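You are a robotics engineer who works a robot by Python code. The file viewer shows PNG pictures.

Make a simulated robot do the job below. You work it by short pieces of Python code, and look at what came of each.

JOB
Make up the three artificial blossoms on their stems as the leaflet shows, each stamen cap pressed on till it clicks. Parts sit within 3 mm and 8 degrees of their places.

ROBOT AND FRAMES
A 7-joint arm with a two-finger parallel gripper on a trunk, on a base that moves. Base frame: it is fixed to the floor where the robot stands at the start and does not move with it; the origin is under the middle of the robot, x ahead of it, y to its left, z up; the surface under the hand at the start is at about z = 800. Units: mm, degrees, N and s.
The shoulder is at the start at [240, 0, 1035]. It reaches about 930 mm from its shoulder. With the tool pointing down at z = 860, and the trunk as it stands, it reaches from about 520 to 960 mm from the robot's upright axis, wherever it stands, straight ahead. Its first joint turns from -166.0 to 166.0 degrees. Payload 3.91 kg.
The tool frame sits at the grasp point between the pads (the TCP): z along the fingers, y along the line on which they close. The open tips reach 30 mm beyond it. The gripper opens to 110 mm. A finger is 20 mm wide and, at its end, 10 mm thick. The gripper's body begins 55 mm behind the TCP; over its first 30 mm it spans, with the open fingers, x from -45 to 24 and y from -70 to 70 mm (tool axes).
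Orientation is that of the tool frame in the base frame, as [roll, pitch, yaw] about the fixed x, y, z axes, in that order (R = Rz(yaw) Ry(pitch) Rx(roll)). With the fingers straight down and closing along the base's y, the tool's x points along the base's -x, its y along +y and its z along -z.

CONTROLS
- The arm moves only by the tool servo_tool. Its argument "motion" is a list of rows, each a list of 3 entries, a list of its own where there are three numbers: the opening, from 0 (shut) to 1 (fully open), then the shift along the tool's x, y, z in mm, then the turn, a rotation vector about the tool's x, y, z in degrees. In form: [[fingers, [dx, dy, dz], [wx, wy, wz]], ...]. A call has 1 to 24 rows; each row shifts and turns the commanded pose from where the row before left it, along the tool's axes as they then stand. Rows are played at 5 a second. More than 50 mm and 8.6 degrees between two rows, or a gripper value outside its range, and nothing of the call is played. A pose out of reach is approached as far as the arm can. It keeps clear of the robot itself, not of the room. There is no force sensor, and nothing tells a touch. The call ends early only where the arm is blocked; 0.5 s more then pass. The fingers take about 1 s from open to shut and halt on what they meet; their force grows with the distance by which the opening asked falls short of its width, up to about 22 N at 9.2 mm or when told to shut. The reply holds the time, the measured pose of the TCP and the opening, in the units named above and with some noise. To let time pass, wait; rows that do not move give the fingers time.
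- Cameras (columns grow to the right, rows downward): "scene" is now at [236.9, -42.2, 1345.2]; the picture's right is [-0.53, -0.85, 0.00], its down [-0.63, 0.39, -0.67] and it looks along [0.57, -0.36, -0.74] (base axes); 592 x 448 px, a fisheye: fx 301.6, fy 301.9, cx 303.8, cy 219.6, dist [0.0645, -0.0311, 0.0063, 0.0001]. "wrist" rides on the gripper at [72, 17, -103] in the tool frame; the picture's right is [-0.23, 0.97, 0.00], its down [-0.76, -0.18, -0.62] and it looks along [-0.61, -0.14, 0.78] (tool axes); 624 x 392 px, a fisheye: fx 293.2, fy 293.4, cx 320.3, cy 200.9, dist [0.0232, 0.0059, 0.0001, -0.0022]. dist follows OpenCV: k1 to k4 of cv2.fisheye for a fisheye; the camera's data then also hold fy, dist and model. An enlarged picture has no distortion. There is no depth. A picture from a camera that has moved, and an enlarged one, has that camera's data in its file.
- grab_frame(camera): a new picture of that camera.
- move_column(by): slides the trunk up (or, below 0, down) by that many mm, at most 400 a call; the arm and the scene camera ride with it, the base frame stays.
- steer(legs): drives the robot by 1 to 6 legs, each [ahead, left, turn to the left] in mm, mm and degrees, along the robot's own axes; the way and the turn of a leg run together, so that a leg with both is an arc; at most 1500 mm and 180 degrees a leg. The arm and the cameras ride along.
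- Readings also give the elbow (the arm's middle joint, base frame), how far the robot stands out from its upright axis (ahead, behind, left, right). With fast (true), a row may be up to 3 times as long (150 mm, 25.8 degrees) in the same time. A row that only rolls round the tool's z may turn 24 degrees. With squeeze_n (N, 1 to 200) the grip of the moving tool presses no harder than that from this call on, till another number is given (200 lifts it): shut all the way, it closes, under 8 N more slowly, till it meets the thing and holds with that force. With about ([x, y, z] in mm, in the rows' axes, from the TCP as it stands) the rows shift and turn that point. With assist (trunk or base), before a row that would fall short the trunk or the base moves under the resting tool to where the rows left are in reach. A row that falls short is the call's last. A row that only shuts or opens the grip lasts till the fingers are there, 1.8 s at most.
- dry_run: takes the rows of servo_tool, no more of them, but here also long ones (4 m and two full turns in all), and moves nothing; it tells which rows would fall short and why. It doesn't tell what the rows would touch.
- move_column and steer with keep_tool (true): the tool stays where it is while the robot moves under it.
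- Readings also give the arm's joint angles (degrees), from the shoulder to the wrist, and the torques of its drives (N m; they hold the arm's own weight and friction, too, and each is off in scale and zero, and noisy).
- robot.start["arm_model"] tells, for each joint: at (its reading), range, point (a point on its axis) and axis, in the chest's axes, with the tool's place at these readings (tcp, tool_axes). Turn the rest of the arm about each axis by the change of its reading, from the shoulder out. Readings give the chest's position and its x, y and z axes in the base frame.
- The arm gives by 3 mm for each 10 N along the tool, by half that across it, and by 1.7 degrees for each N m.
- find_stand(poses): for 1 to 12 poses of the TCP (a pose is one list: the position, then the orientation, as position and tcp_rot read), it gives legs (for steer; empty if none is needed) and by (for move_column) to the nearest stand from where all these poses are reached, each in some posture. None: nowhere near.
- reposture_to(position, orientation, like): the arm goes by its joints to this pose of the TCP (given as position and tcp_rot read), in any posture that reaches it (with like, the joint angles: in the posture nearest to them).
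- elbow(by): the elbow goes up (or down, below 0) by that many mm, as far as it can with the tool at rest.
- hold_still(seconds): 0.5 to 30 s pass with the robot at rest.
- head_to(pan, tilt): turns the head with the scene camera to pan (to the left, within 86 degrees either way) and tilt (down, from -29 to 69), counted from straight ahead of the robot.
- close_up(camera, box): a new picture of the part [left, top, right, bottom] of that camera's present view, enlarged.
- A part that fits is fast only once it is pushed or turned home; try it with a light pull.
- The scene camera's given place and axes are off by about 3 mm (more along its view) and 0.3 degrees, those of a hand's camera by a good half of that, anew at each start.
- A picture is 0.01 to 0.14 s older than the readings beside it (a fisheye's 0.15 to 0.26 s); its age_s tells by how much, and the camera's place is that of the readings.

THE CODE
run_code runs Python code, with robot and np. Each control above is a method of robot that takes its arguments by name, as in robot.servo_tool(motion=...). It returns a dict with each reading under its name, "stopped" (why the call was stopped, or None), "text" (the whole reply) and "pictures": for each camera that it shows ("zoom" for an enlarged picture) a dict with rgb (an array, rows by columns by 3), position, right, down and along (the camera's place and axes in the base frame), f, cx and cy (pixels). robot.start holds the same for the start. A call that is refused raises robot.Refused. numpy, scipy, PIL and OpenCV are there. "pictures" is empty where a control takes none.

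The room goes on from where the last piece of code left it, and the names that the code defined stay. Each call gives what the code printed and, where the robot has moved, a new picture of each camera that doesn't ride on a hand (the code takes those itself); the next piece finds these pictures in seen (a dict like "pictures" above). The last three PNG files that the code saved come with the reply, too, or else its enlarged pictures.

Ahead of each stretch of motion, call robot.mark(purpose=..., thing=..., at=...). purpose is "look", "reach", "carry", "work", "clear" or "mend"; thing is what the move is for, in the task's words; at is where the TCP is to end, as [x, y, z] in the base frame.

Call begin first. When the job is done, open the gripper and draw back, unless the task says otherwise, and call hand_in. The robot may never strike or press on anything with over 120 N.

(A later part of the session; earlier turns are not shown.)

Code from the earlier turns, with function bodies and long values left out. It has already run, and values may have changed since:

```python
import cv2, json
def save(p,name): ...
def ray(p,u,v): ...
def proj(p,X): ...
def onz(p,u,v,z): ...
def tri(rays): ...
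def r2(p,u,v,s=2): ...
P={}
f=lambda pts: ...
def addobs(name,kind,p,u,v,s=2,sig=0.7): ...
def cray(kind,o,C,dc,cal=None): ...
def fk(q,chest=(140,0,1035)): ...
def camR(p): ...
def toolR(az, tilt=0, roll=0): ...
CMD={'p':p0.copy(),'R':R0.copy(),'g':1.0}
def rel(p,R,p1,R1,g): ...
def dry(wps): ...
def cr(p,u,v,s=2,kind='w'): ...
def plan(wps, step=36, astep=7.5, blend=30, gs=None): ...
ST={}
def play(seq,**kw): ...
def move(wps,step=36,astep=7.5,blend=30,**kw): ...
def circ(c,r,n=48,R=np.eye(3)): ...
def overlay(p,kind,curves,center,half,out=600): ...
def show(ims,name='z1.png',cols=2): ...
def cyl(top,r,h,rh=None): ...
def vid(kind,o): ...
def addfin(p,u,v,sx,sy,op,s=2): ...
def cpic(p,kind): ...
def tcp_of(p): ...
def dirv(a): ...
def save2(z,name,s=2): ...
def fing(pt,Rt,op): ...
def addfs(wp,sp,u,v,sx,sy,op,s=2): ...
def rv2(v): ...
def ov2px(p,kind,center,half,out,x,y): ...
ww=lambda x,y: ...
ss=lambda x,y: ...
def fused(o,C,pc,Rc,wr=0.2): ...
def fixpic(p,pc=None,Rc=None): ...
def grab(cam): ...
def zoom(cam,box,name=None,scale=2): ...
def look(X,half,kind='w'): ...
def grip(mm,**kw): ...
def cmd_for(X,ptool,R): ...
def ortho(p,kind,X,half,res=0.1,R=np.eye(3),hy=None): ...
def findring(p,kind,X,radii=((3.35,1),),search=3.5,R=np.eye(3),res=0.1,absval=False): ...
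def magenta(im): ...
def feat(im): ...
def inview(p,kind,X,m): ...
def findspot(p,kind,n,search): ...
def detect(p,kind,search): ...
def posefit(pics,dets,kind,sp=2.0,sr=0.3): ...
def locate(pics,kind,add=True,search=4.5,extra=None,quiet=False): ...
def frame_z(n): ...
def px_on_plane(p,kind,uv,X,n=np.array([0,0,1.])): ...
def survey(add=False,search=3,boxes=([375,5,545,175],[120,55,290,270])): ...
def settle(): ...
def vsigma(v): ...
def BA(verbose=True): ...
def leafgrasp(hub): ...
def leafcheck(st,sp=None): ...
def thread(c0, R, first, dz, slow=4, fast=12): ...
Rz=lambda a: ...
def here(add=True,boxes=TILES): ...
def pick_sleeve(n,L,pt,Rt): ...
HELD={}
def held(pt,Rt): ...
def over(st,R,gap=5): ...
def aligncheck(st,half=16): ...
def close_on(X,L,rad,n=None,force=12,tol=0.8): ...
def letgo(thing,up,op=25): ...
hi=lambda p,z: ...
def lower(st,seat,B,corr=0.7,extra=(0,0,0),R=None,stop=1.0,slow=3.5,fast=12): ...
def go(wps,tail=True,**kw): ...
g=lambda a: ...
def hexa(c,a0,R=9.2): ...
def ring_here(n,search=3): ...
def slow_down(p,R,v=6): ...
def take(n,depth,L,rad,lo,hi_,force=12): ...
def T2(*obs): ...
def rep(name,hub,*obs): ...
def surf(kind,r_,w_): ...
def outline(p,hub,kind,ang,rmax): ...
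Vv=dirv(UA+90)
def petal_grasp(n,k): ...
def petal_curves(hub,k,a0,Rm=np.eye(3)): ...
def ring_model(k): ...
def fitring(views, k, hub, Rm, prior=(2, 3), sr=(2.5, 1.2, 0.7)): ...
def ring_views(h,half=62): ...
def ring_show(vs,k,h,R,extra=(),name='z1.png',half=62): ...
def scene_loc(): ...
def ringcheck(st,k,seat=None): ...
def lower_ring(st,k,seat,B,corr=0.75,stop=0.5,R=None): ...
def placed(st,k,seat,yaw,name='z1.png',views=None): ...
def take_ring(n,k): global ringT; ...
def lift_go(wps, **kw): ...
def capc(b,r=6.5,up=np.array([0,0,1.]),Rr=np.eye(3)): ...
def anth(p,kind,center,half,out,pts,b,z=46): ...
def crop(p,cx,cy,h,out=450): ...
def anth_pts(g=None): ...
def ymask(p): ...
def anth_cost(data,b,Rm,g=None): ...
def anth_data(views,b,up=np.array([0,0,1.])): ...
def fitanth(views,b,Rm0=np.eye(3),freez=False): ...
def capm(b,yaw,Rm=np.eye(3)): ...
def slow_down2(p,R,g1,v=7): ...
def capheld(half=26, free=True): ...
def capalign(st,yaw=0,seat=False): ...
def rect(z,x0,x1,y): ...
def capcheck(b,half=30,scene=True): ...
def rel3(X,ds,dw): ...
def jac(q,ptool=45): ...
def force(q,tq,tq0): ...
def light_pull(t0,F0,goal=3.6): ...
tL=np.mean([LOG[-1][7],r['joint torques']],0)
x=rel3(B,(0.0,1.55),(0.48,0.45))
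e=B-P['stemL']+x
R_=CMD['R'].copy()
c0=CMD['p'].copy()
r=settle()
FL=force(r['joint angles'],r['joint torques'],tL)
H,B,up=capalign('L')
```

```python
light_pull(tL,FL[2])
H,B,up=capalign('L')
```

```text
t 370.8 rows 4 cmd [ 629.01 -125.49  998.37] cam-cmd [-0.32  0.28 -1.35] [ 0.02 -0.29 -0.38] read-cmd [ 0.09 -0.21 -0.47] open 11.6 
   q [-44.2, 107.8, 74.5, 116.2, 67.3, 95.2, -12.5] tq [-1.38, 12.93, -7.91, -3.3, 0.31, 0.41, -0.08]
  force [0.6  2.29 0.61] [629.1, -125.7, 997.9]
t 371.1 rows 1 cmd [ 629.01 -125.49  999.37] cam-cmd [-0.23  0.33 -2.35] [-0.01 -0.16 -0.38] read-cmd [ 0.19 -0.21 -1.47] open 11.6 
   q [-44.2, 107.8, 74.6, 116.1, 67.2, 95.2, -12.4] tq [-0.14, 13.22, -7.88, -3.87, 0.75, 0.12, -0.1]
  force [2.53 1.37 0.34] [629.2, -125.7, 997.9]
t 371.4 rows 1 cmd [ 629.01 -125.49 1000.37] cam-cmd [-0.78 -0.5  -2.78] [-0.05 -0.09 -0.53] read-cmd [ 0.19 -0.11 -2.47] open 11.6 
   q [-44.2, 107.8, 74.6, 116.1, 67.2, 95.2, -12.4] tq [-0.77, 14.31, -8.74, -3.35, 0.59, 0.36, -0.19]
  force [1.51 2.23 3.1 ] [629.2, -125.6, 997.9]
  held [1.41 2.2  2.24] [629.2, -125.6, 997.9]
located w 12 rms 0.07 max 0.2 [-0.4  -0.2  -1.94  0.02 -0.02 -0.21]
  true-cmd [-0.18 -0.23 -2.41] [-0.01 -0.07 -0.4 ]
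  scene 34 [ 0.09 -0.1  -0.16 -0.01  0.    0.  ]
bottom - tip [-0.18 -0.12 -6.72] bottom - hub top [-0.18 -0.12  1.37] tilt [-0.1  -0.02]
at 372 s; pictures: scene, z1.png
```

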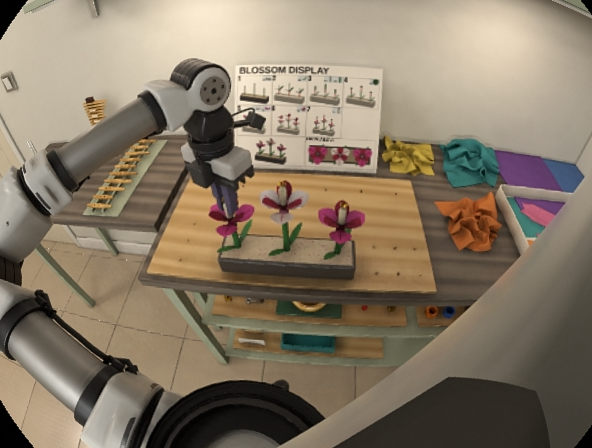

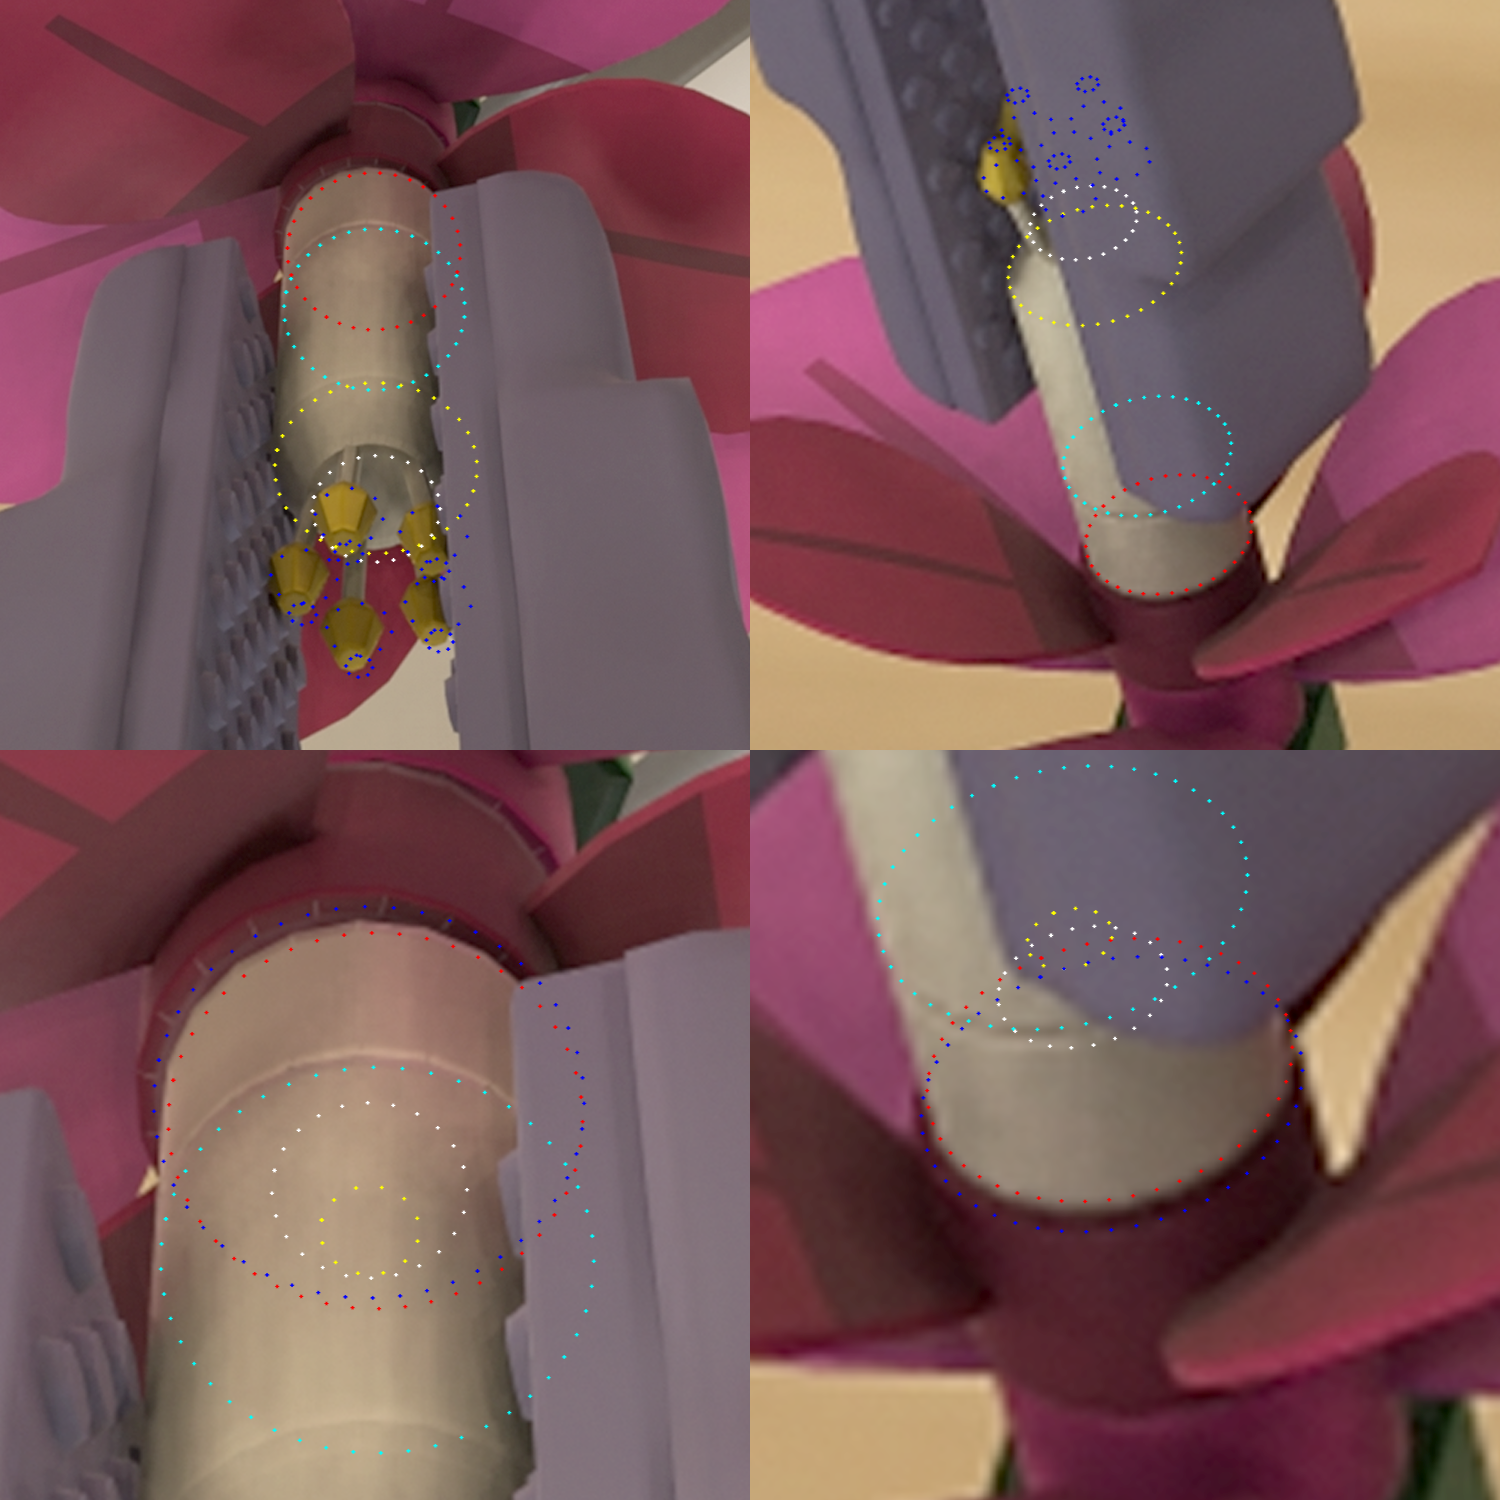

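```python
c=CMD['p'].copy(); end=hi(c+30*Vv,1150)
robot.mark(purpose='clear',thing='stamen cap on the left stem',at=end.tolist())
print(dry([(hi(c,1060),R_),(end,R_)]))
grip(28)
seq=plan([(hi(c,1065),R_,28),(end,R_,80)],blend=20); play(seq); settle(); ST['V']=np.zeros(6)
pt,Rt=here(add=False); scene_loc()
s=look(P['stemM']-[0,0,45],190,'s'); save2(s,'z2.png',2); w=grab('wrist'); save2(w,'z3.png',2)
```

```text
every row is in reach
t 372.7 rows 1 cmd [ 629.01 -125.49 1000.37] cam-cmd [ 0.23  0.15 -1.03] [-0.1  -0.08 -0.32] read-cmd [ 0.39  1.59 -0.97] open 27.4 
   q [-44.3, 107.8, 74.3, 115.9, 67.0, 95.3, -12.4] tq [0.77, 13.29, -7.79, -2.25, 0.12, -0.14, -0.2]
t 374.3 rows 6 cmd [ 653.25 -143.17 1150.  ] cam-cmd [ 1.55  1.62 -2.79] [-0.15  0.04 -0.29] read-cmd [ 0.65  1.97 -2.2 ] open 79.7 
   q [-37.2, 118.4, 65.8, 94.5, 57.7, 108.5, -6.3] tq [0.3, 13.7, -6.87, -3.01, 0.12, -0.03, -0.13]
located w 10 rms 0.08 max 0.1 [ 0.05  0.25 -1.54  0.01 -0.06 -0.15]
  true-cmd [ 0.49  0.58 -2.1 ] [-0.08 -0.08 -0.21]
  scene 34 [ 0.04 -0.08 -0.12 -0.01  0.   -0.  ]
at 375 s; pictures: scene, z2.png, z3.png
```

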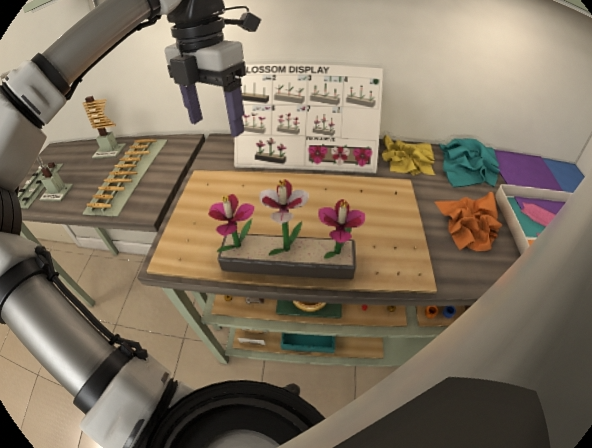

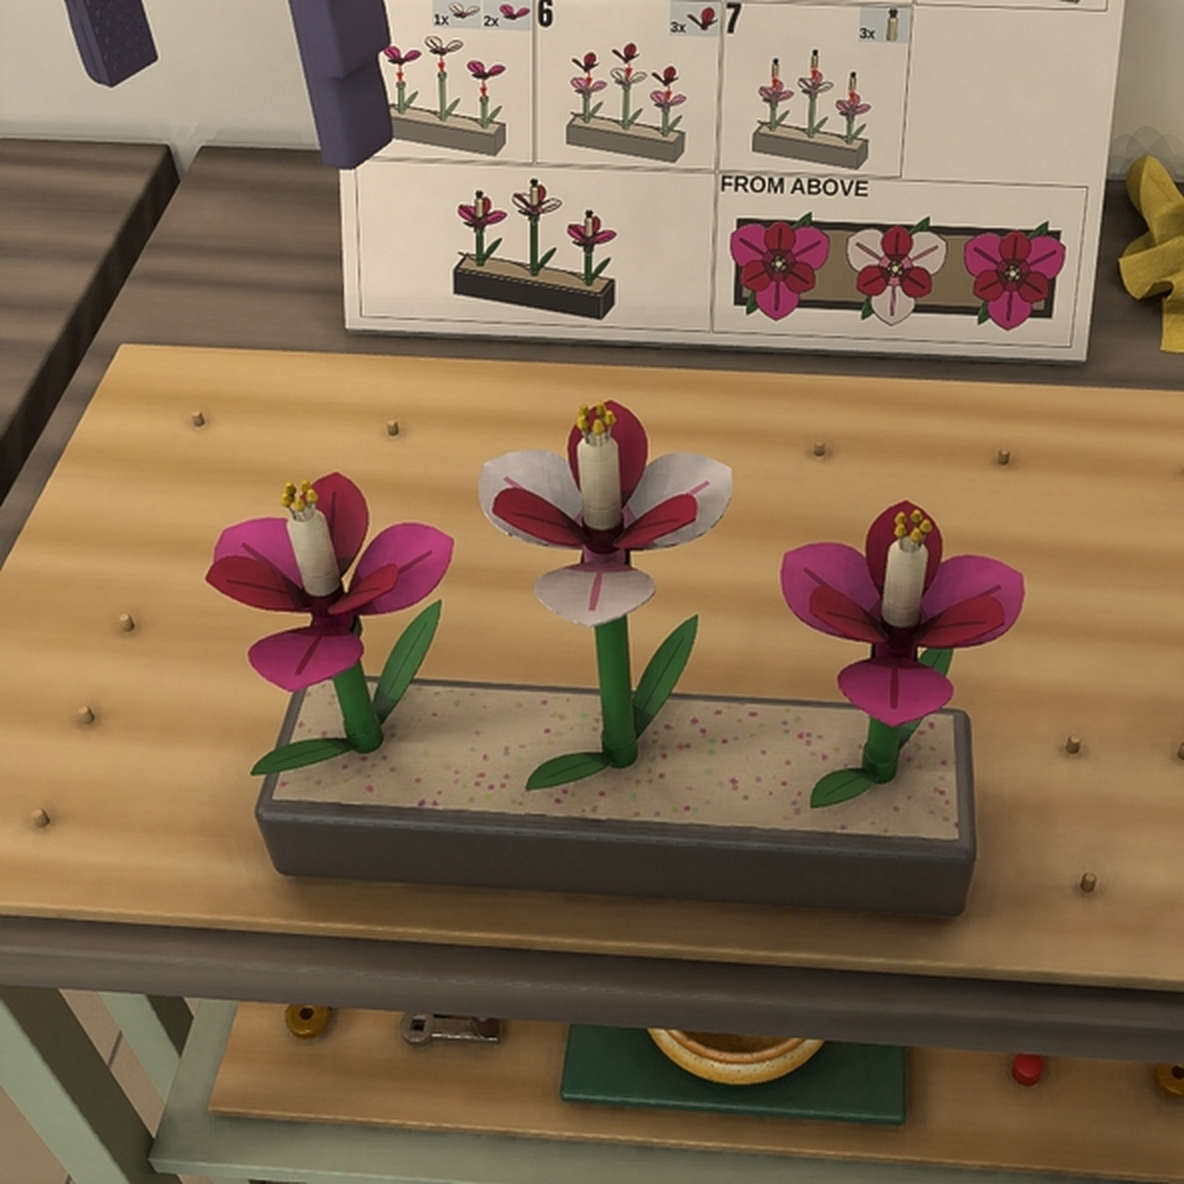

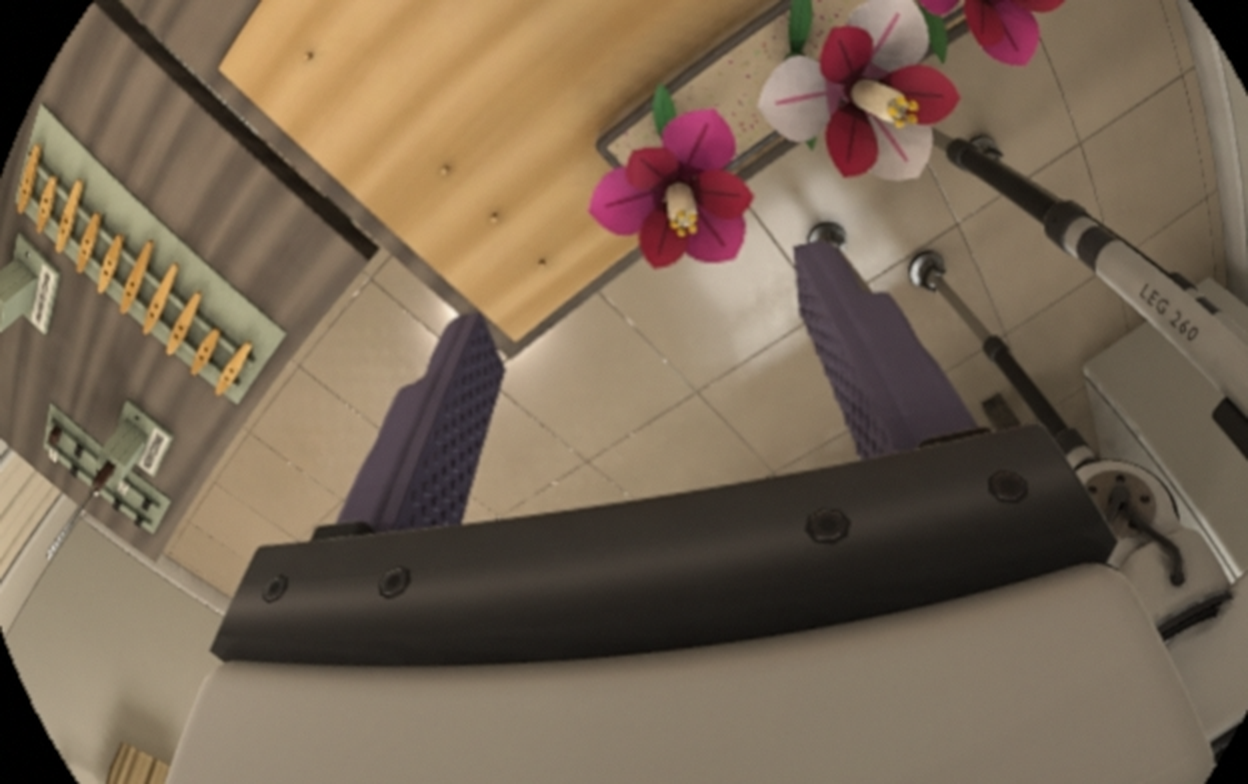

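```python
ims=[]
for st in 'LMR':
    o=40 if st=='M' else 0; print(st)
    ims.append(cv2.resize(placed(st,'o',71+o,30),(600,600)))
ims2=[]
for st in 'LMR':
    o=40 if st=='M' else 0; print(st)
    ims2.append(cv2.resize(placed(st,'i',81+o,90),(600,600)))
ims3=[]
for st in 'LMR':
    o=40 if st=='M' else 0; Bc=P['stem'+st+'b']+[0,0,91.5+o]; s2=look(Bc+[0,0,20],34,'s')
    Bn,y=fitanth([(s2,'s')],Bc); ims3.append(overlay(s2,'s',capm(Bc,0),Bc+[0,0,17],32,600))
show(ims+ims2+ims3,'z1.png',3)
```

```text
L
ring fit: shift [ 0.13 -0.13 -0.44] yaw 30.6 tilt [0.24 0.7 ] inliers 204 / 286
M
ring fit: shift [ 1.94 -0.64 -1.45] yaw 32.3 tilt [-0.39  0.3 ] inliers 201 / 286
R
ring fit: shift [ 2.64 -2.49 -4.48] yaw 27.0 tilt [-0.37  0.45] inliers 228 / 286
L
ring fit: shift [0.67 0.04 0.06] yaw 90.4 tilt [-0.3  -0.52] inliers 148 / 208
M
ring fit: shift [ 0.19 -0.15  0.17] yaw 90.8 tilt [ 0.11 -0.02] inliers 152 / 208
R
ring fit: shift [-0.16 -0.14  0.03] yaw 89.4 tilt [-1.35 -0.85] inliers 148 / 208
anthers: shift [ 0.96 -0.25] dz -0.00 yaw -1.5 cost 0.012
anthers: shift [ 0.92 -0.5 ] dz 0.00 yaw 1.3 cost 0.019
anthers: shift [ 0.44 -0.49] dz 0.00 yaw -1.3 cost 0.018
at 375 s; pictures: z1.png
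```

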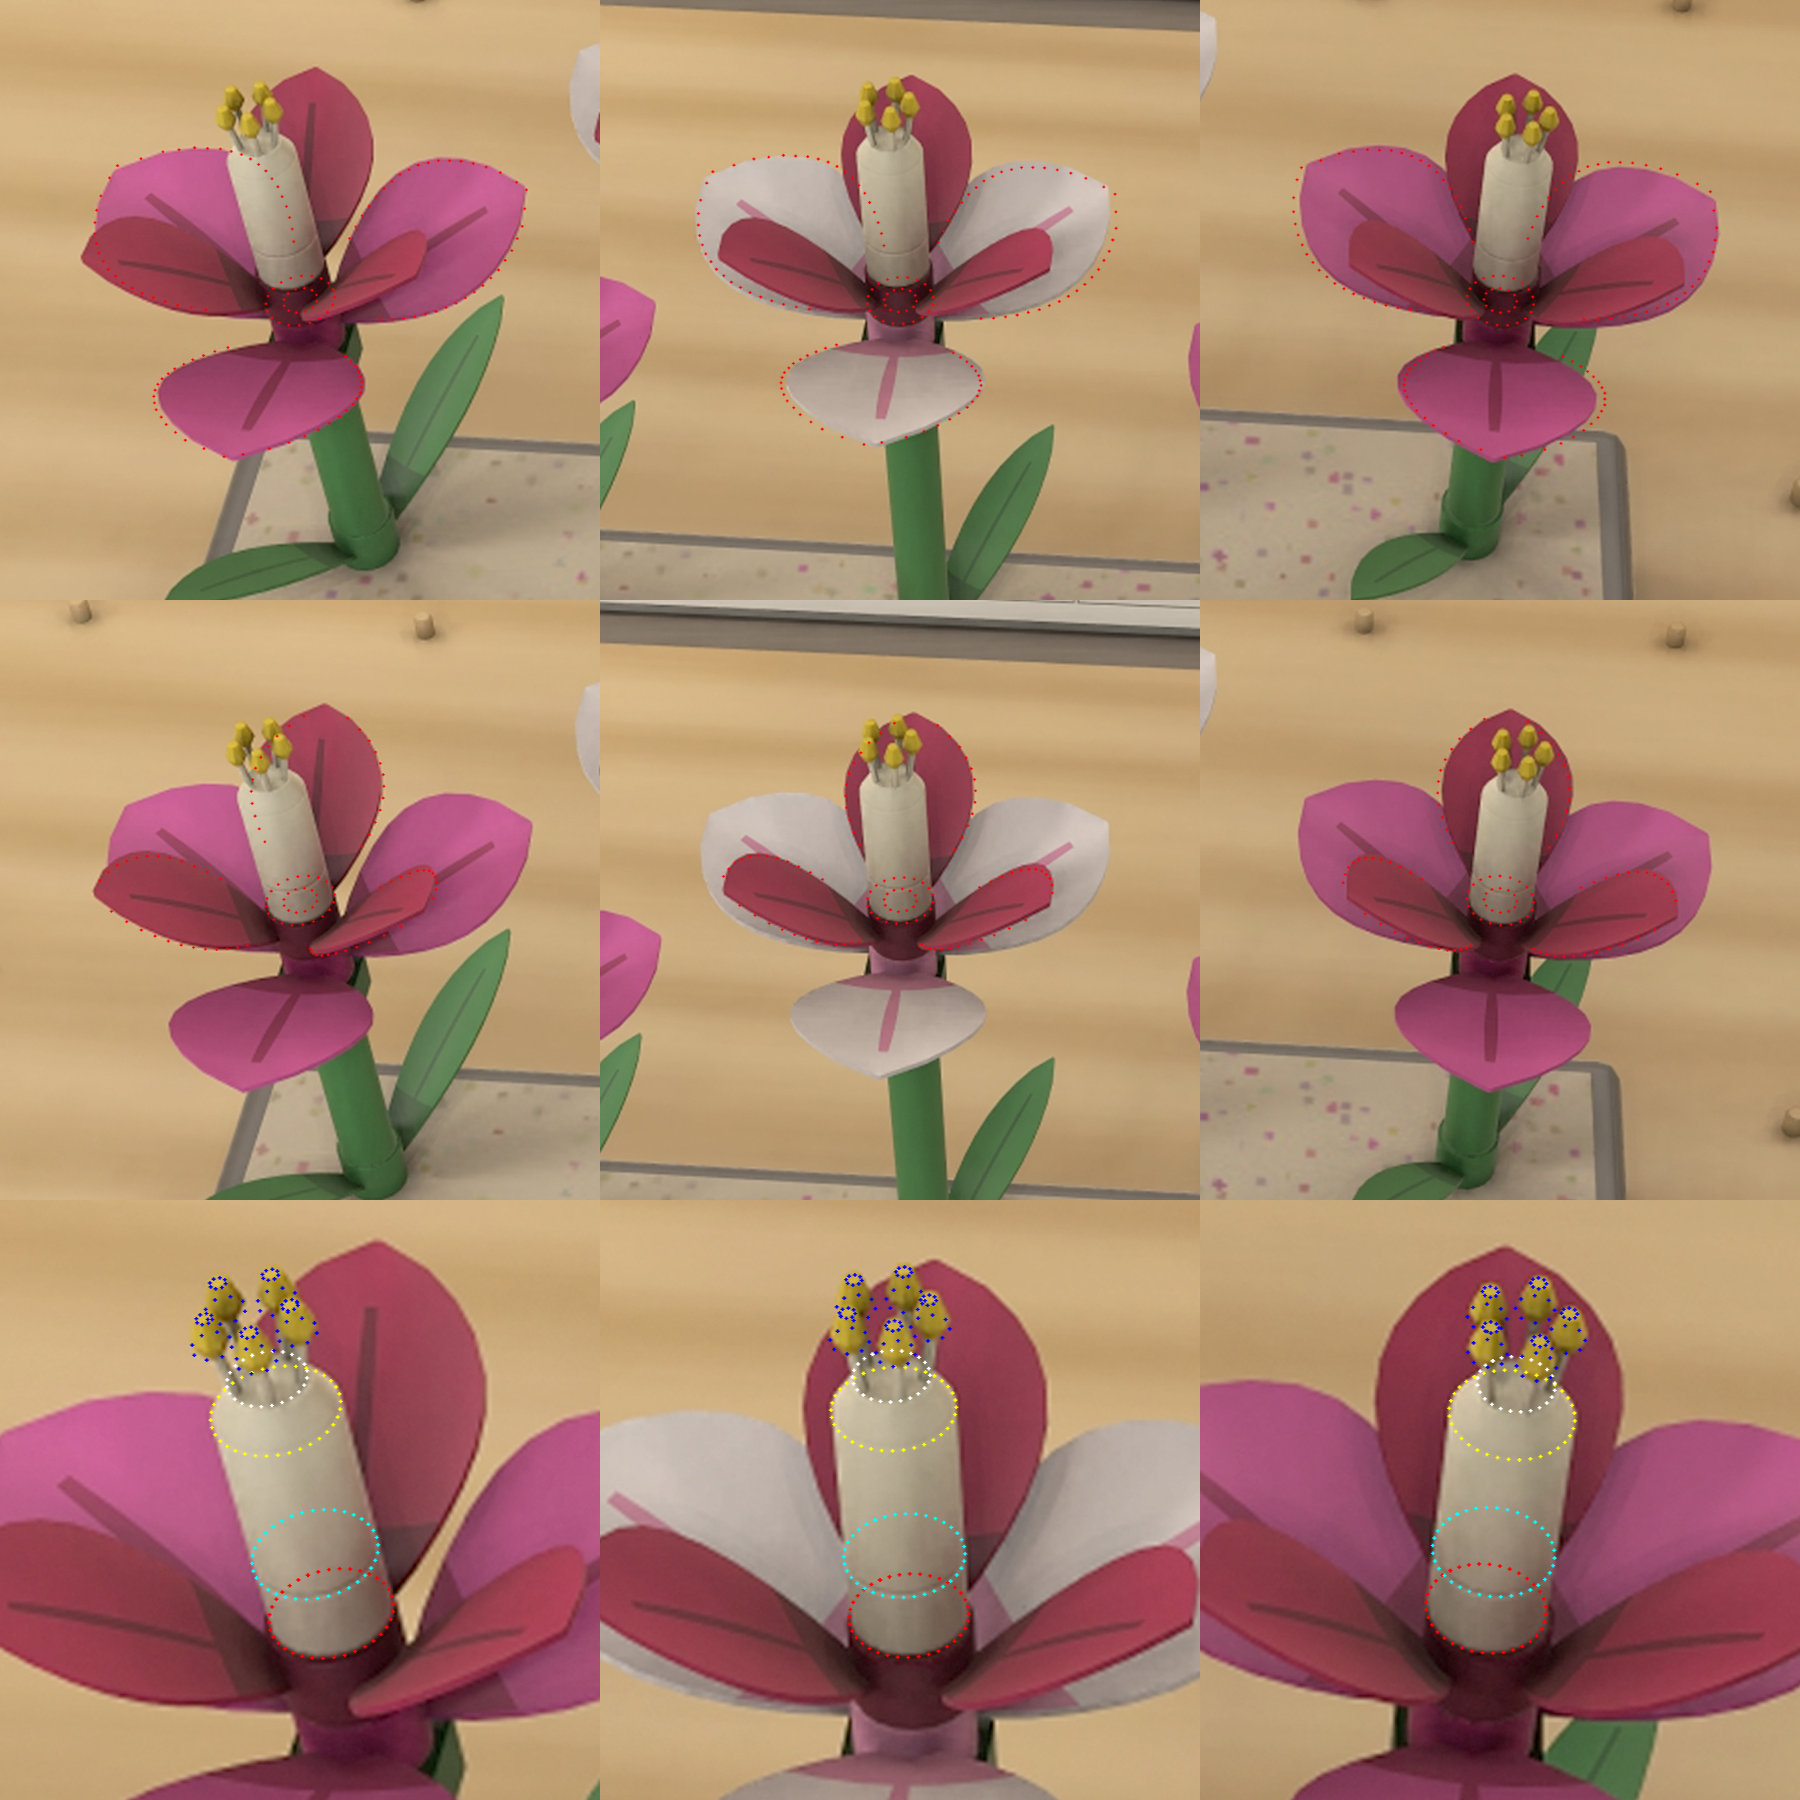

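```python
show([cv2.resize(leafcheck(st),(600,600)) for st in 'LMR'],'z1.png',3)
a=robot.start['pictures']['scene']['rgb']; b=grab('scene')['rgb']
show([cv2.resize(a,(888,672),interpolation=cv2.INTER_CUBIC),cv2.resize(b,(888,672),interpolation=cv2.INTER_CUBIC)],'z2.png',2)
```

```text
at 375 s; pictures: z1.png, z2.png
```

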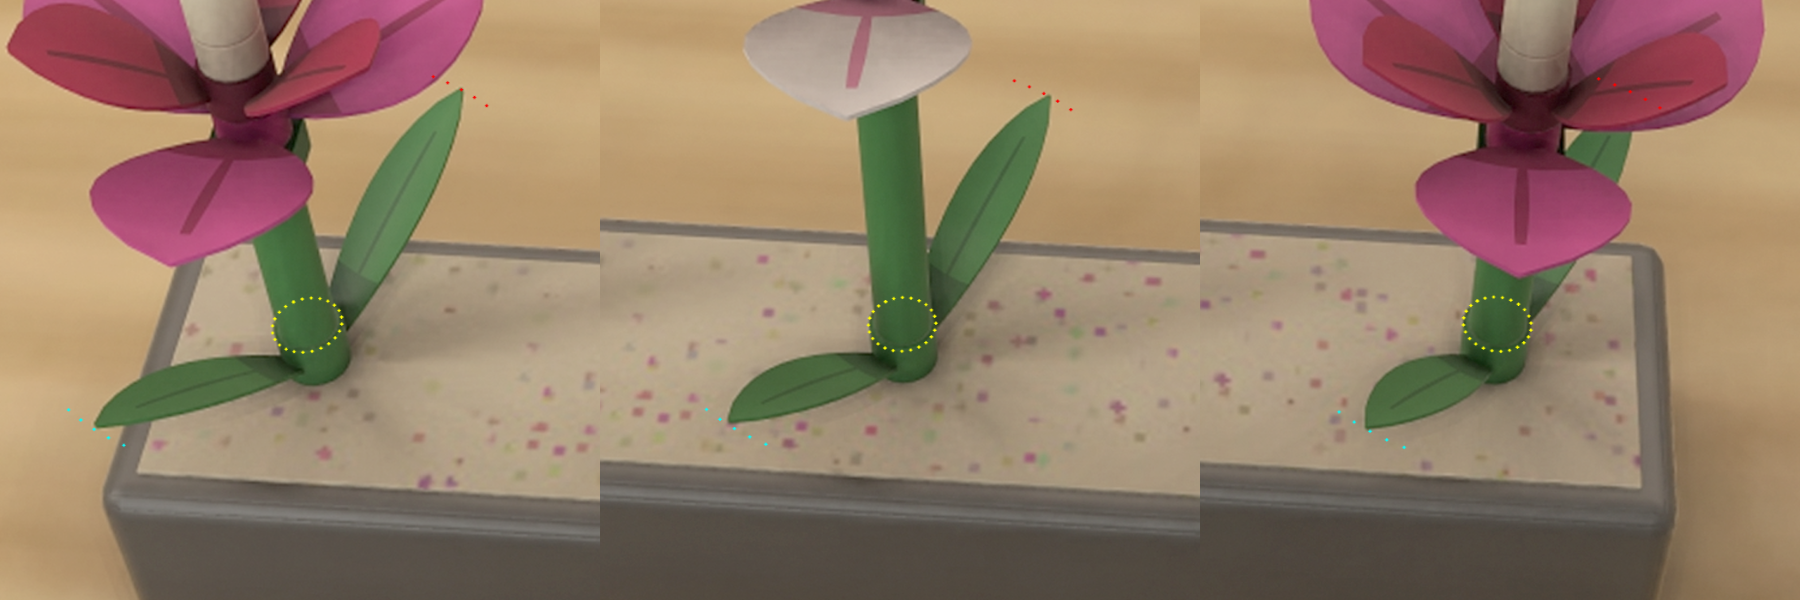

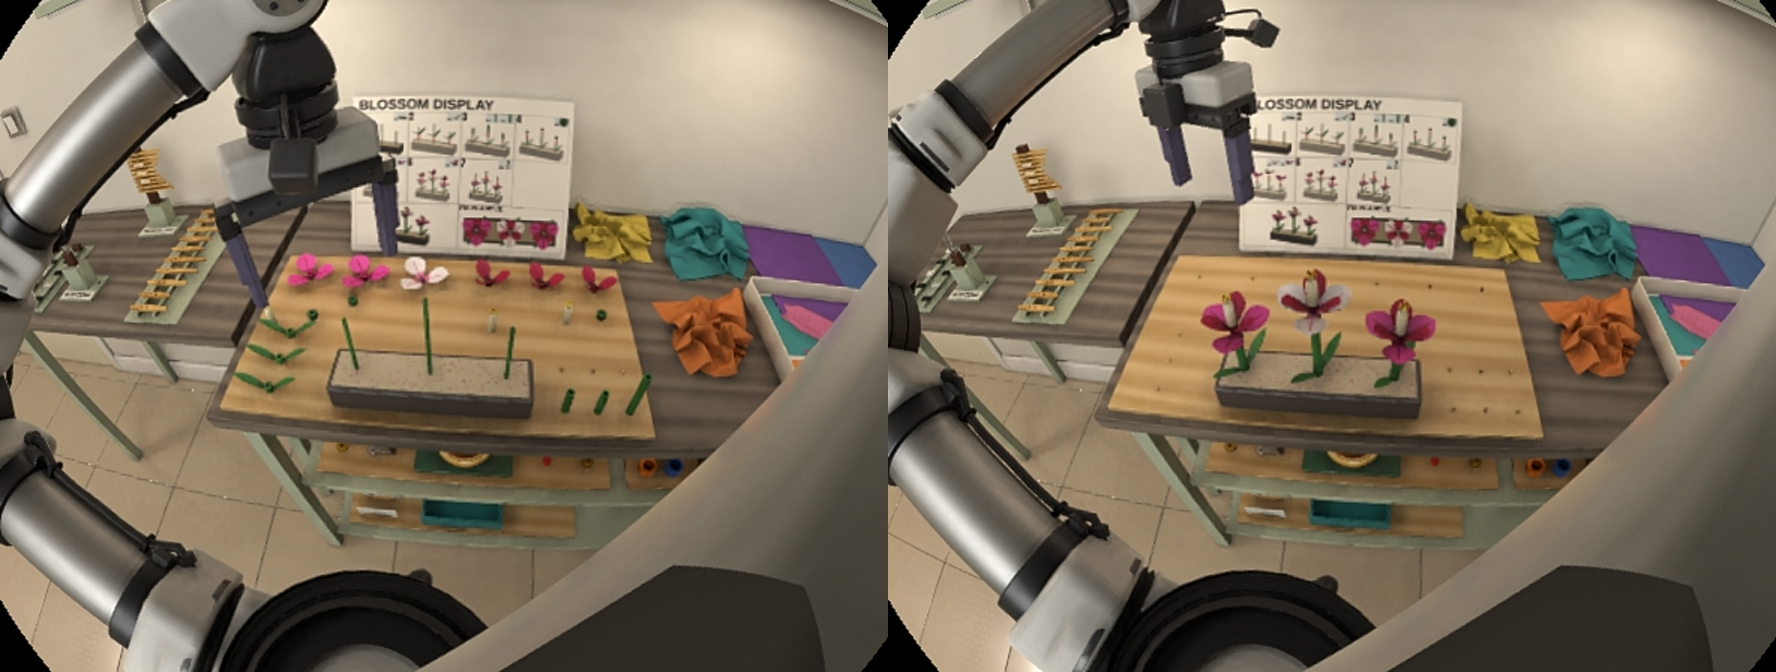

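Request:
hand_in()

```text
Handed in.
```

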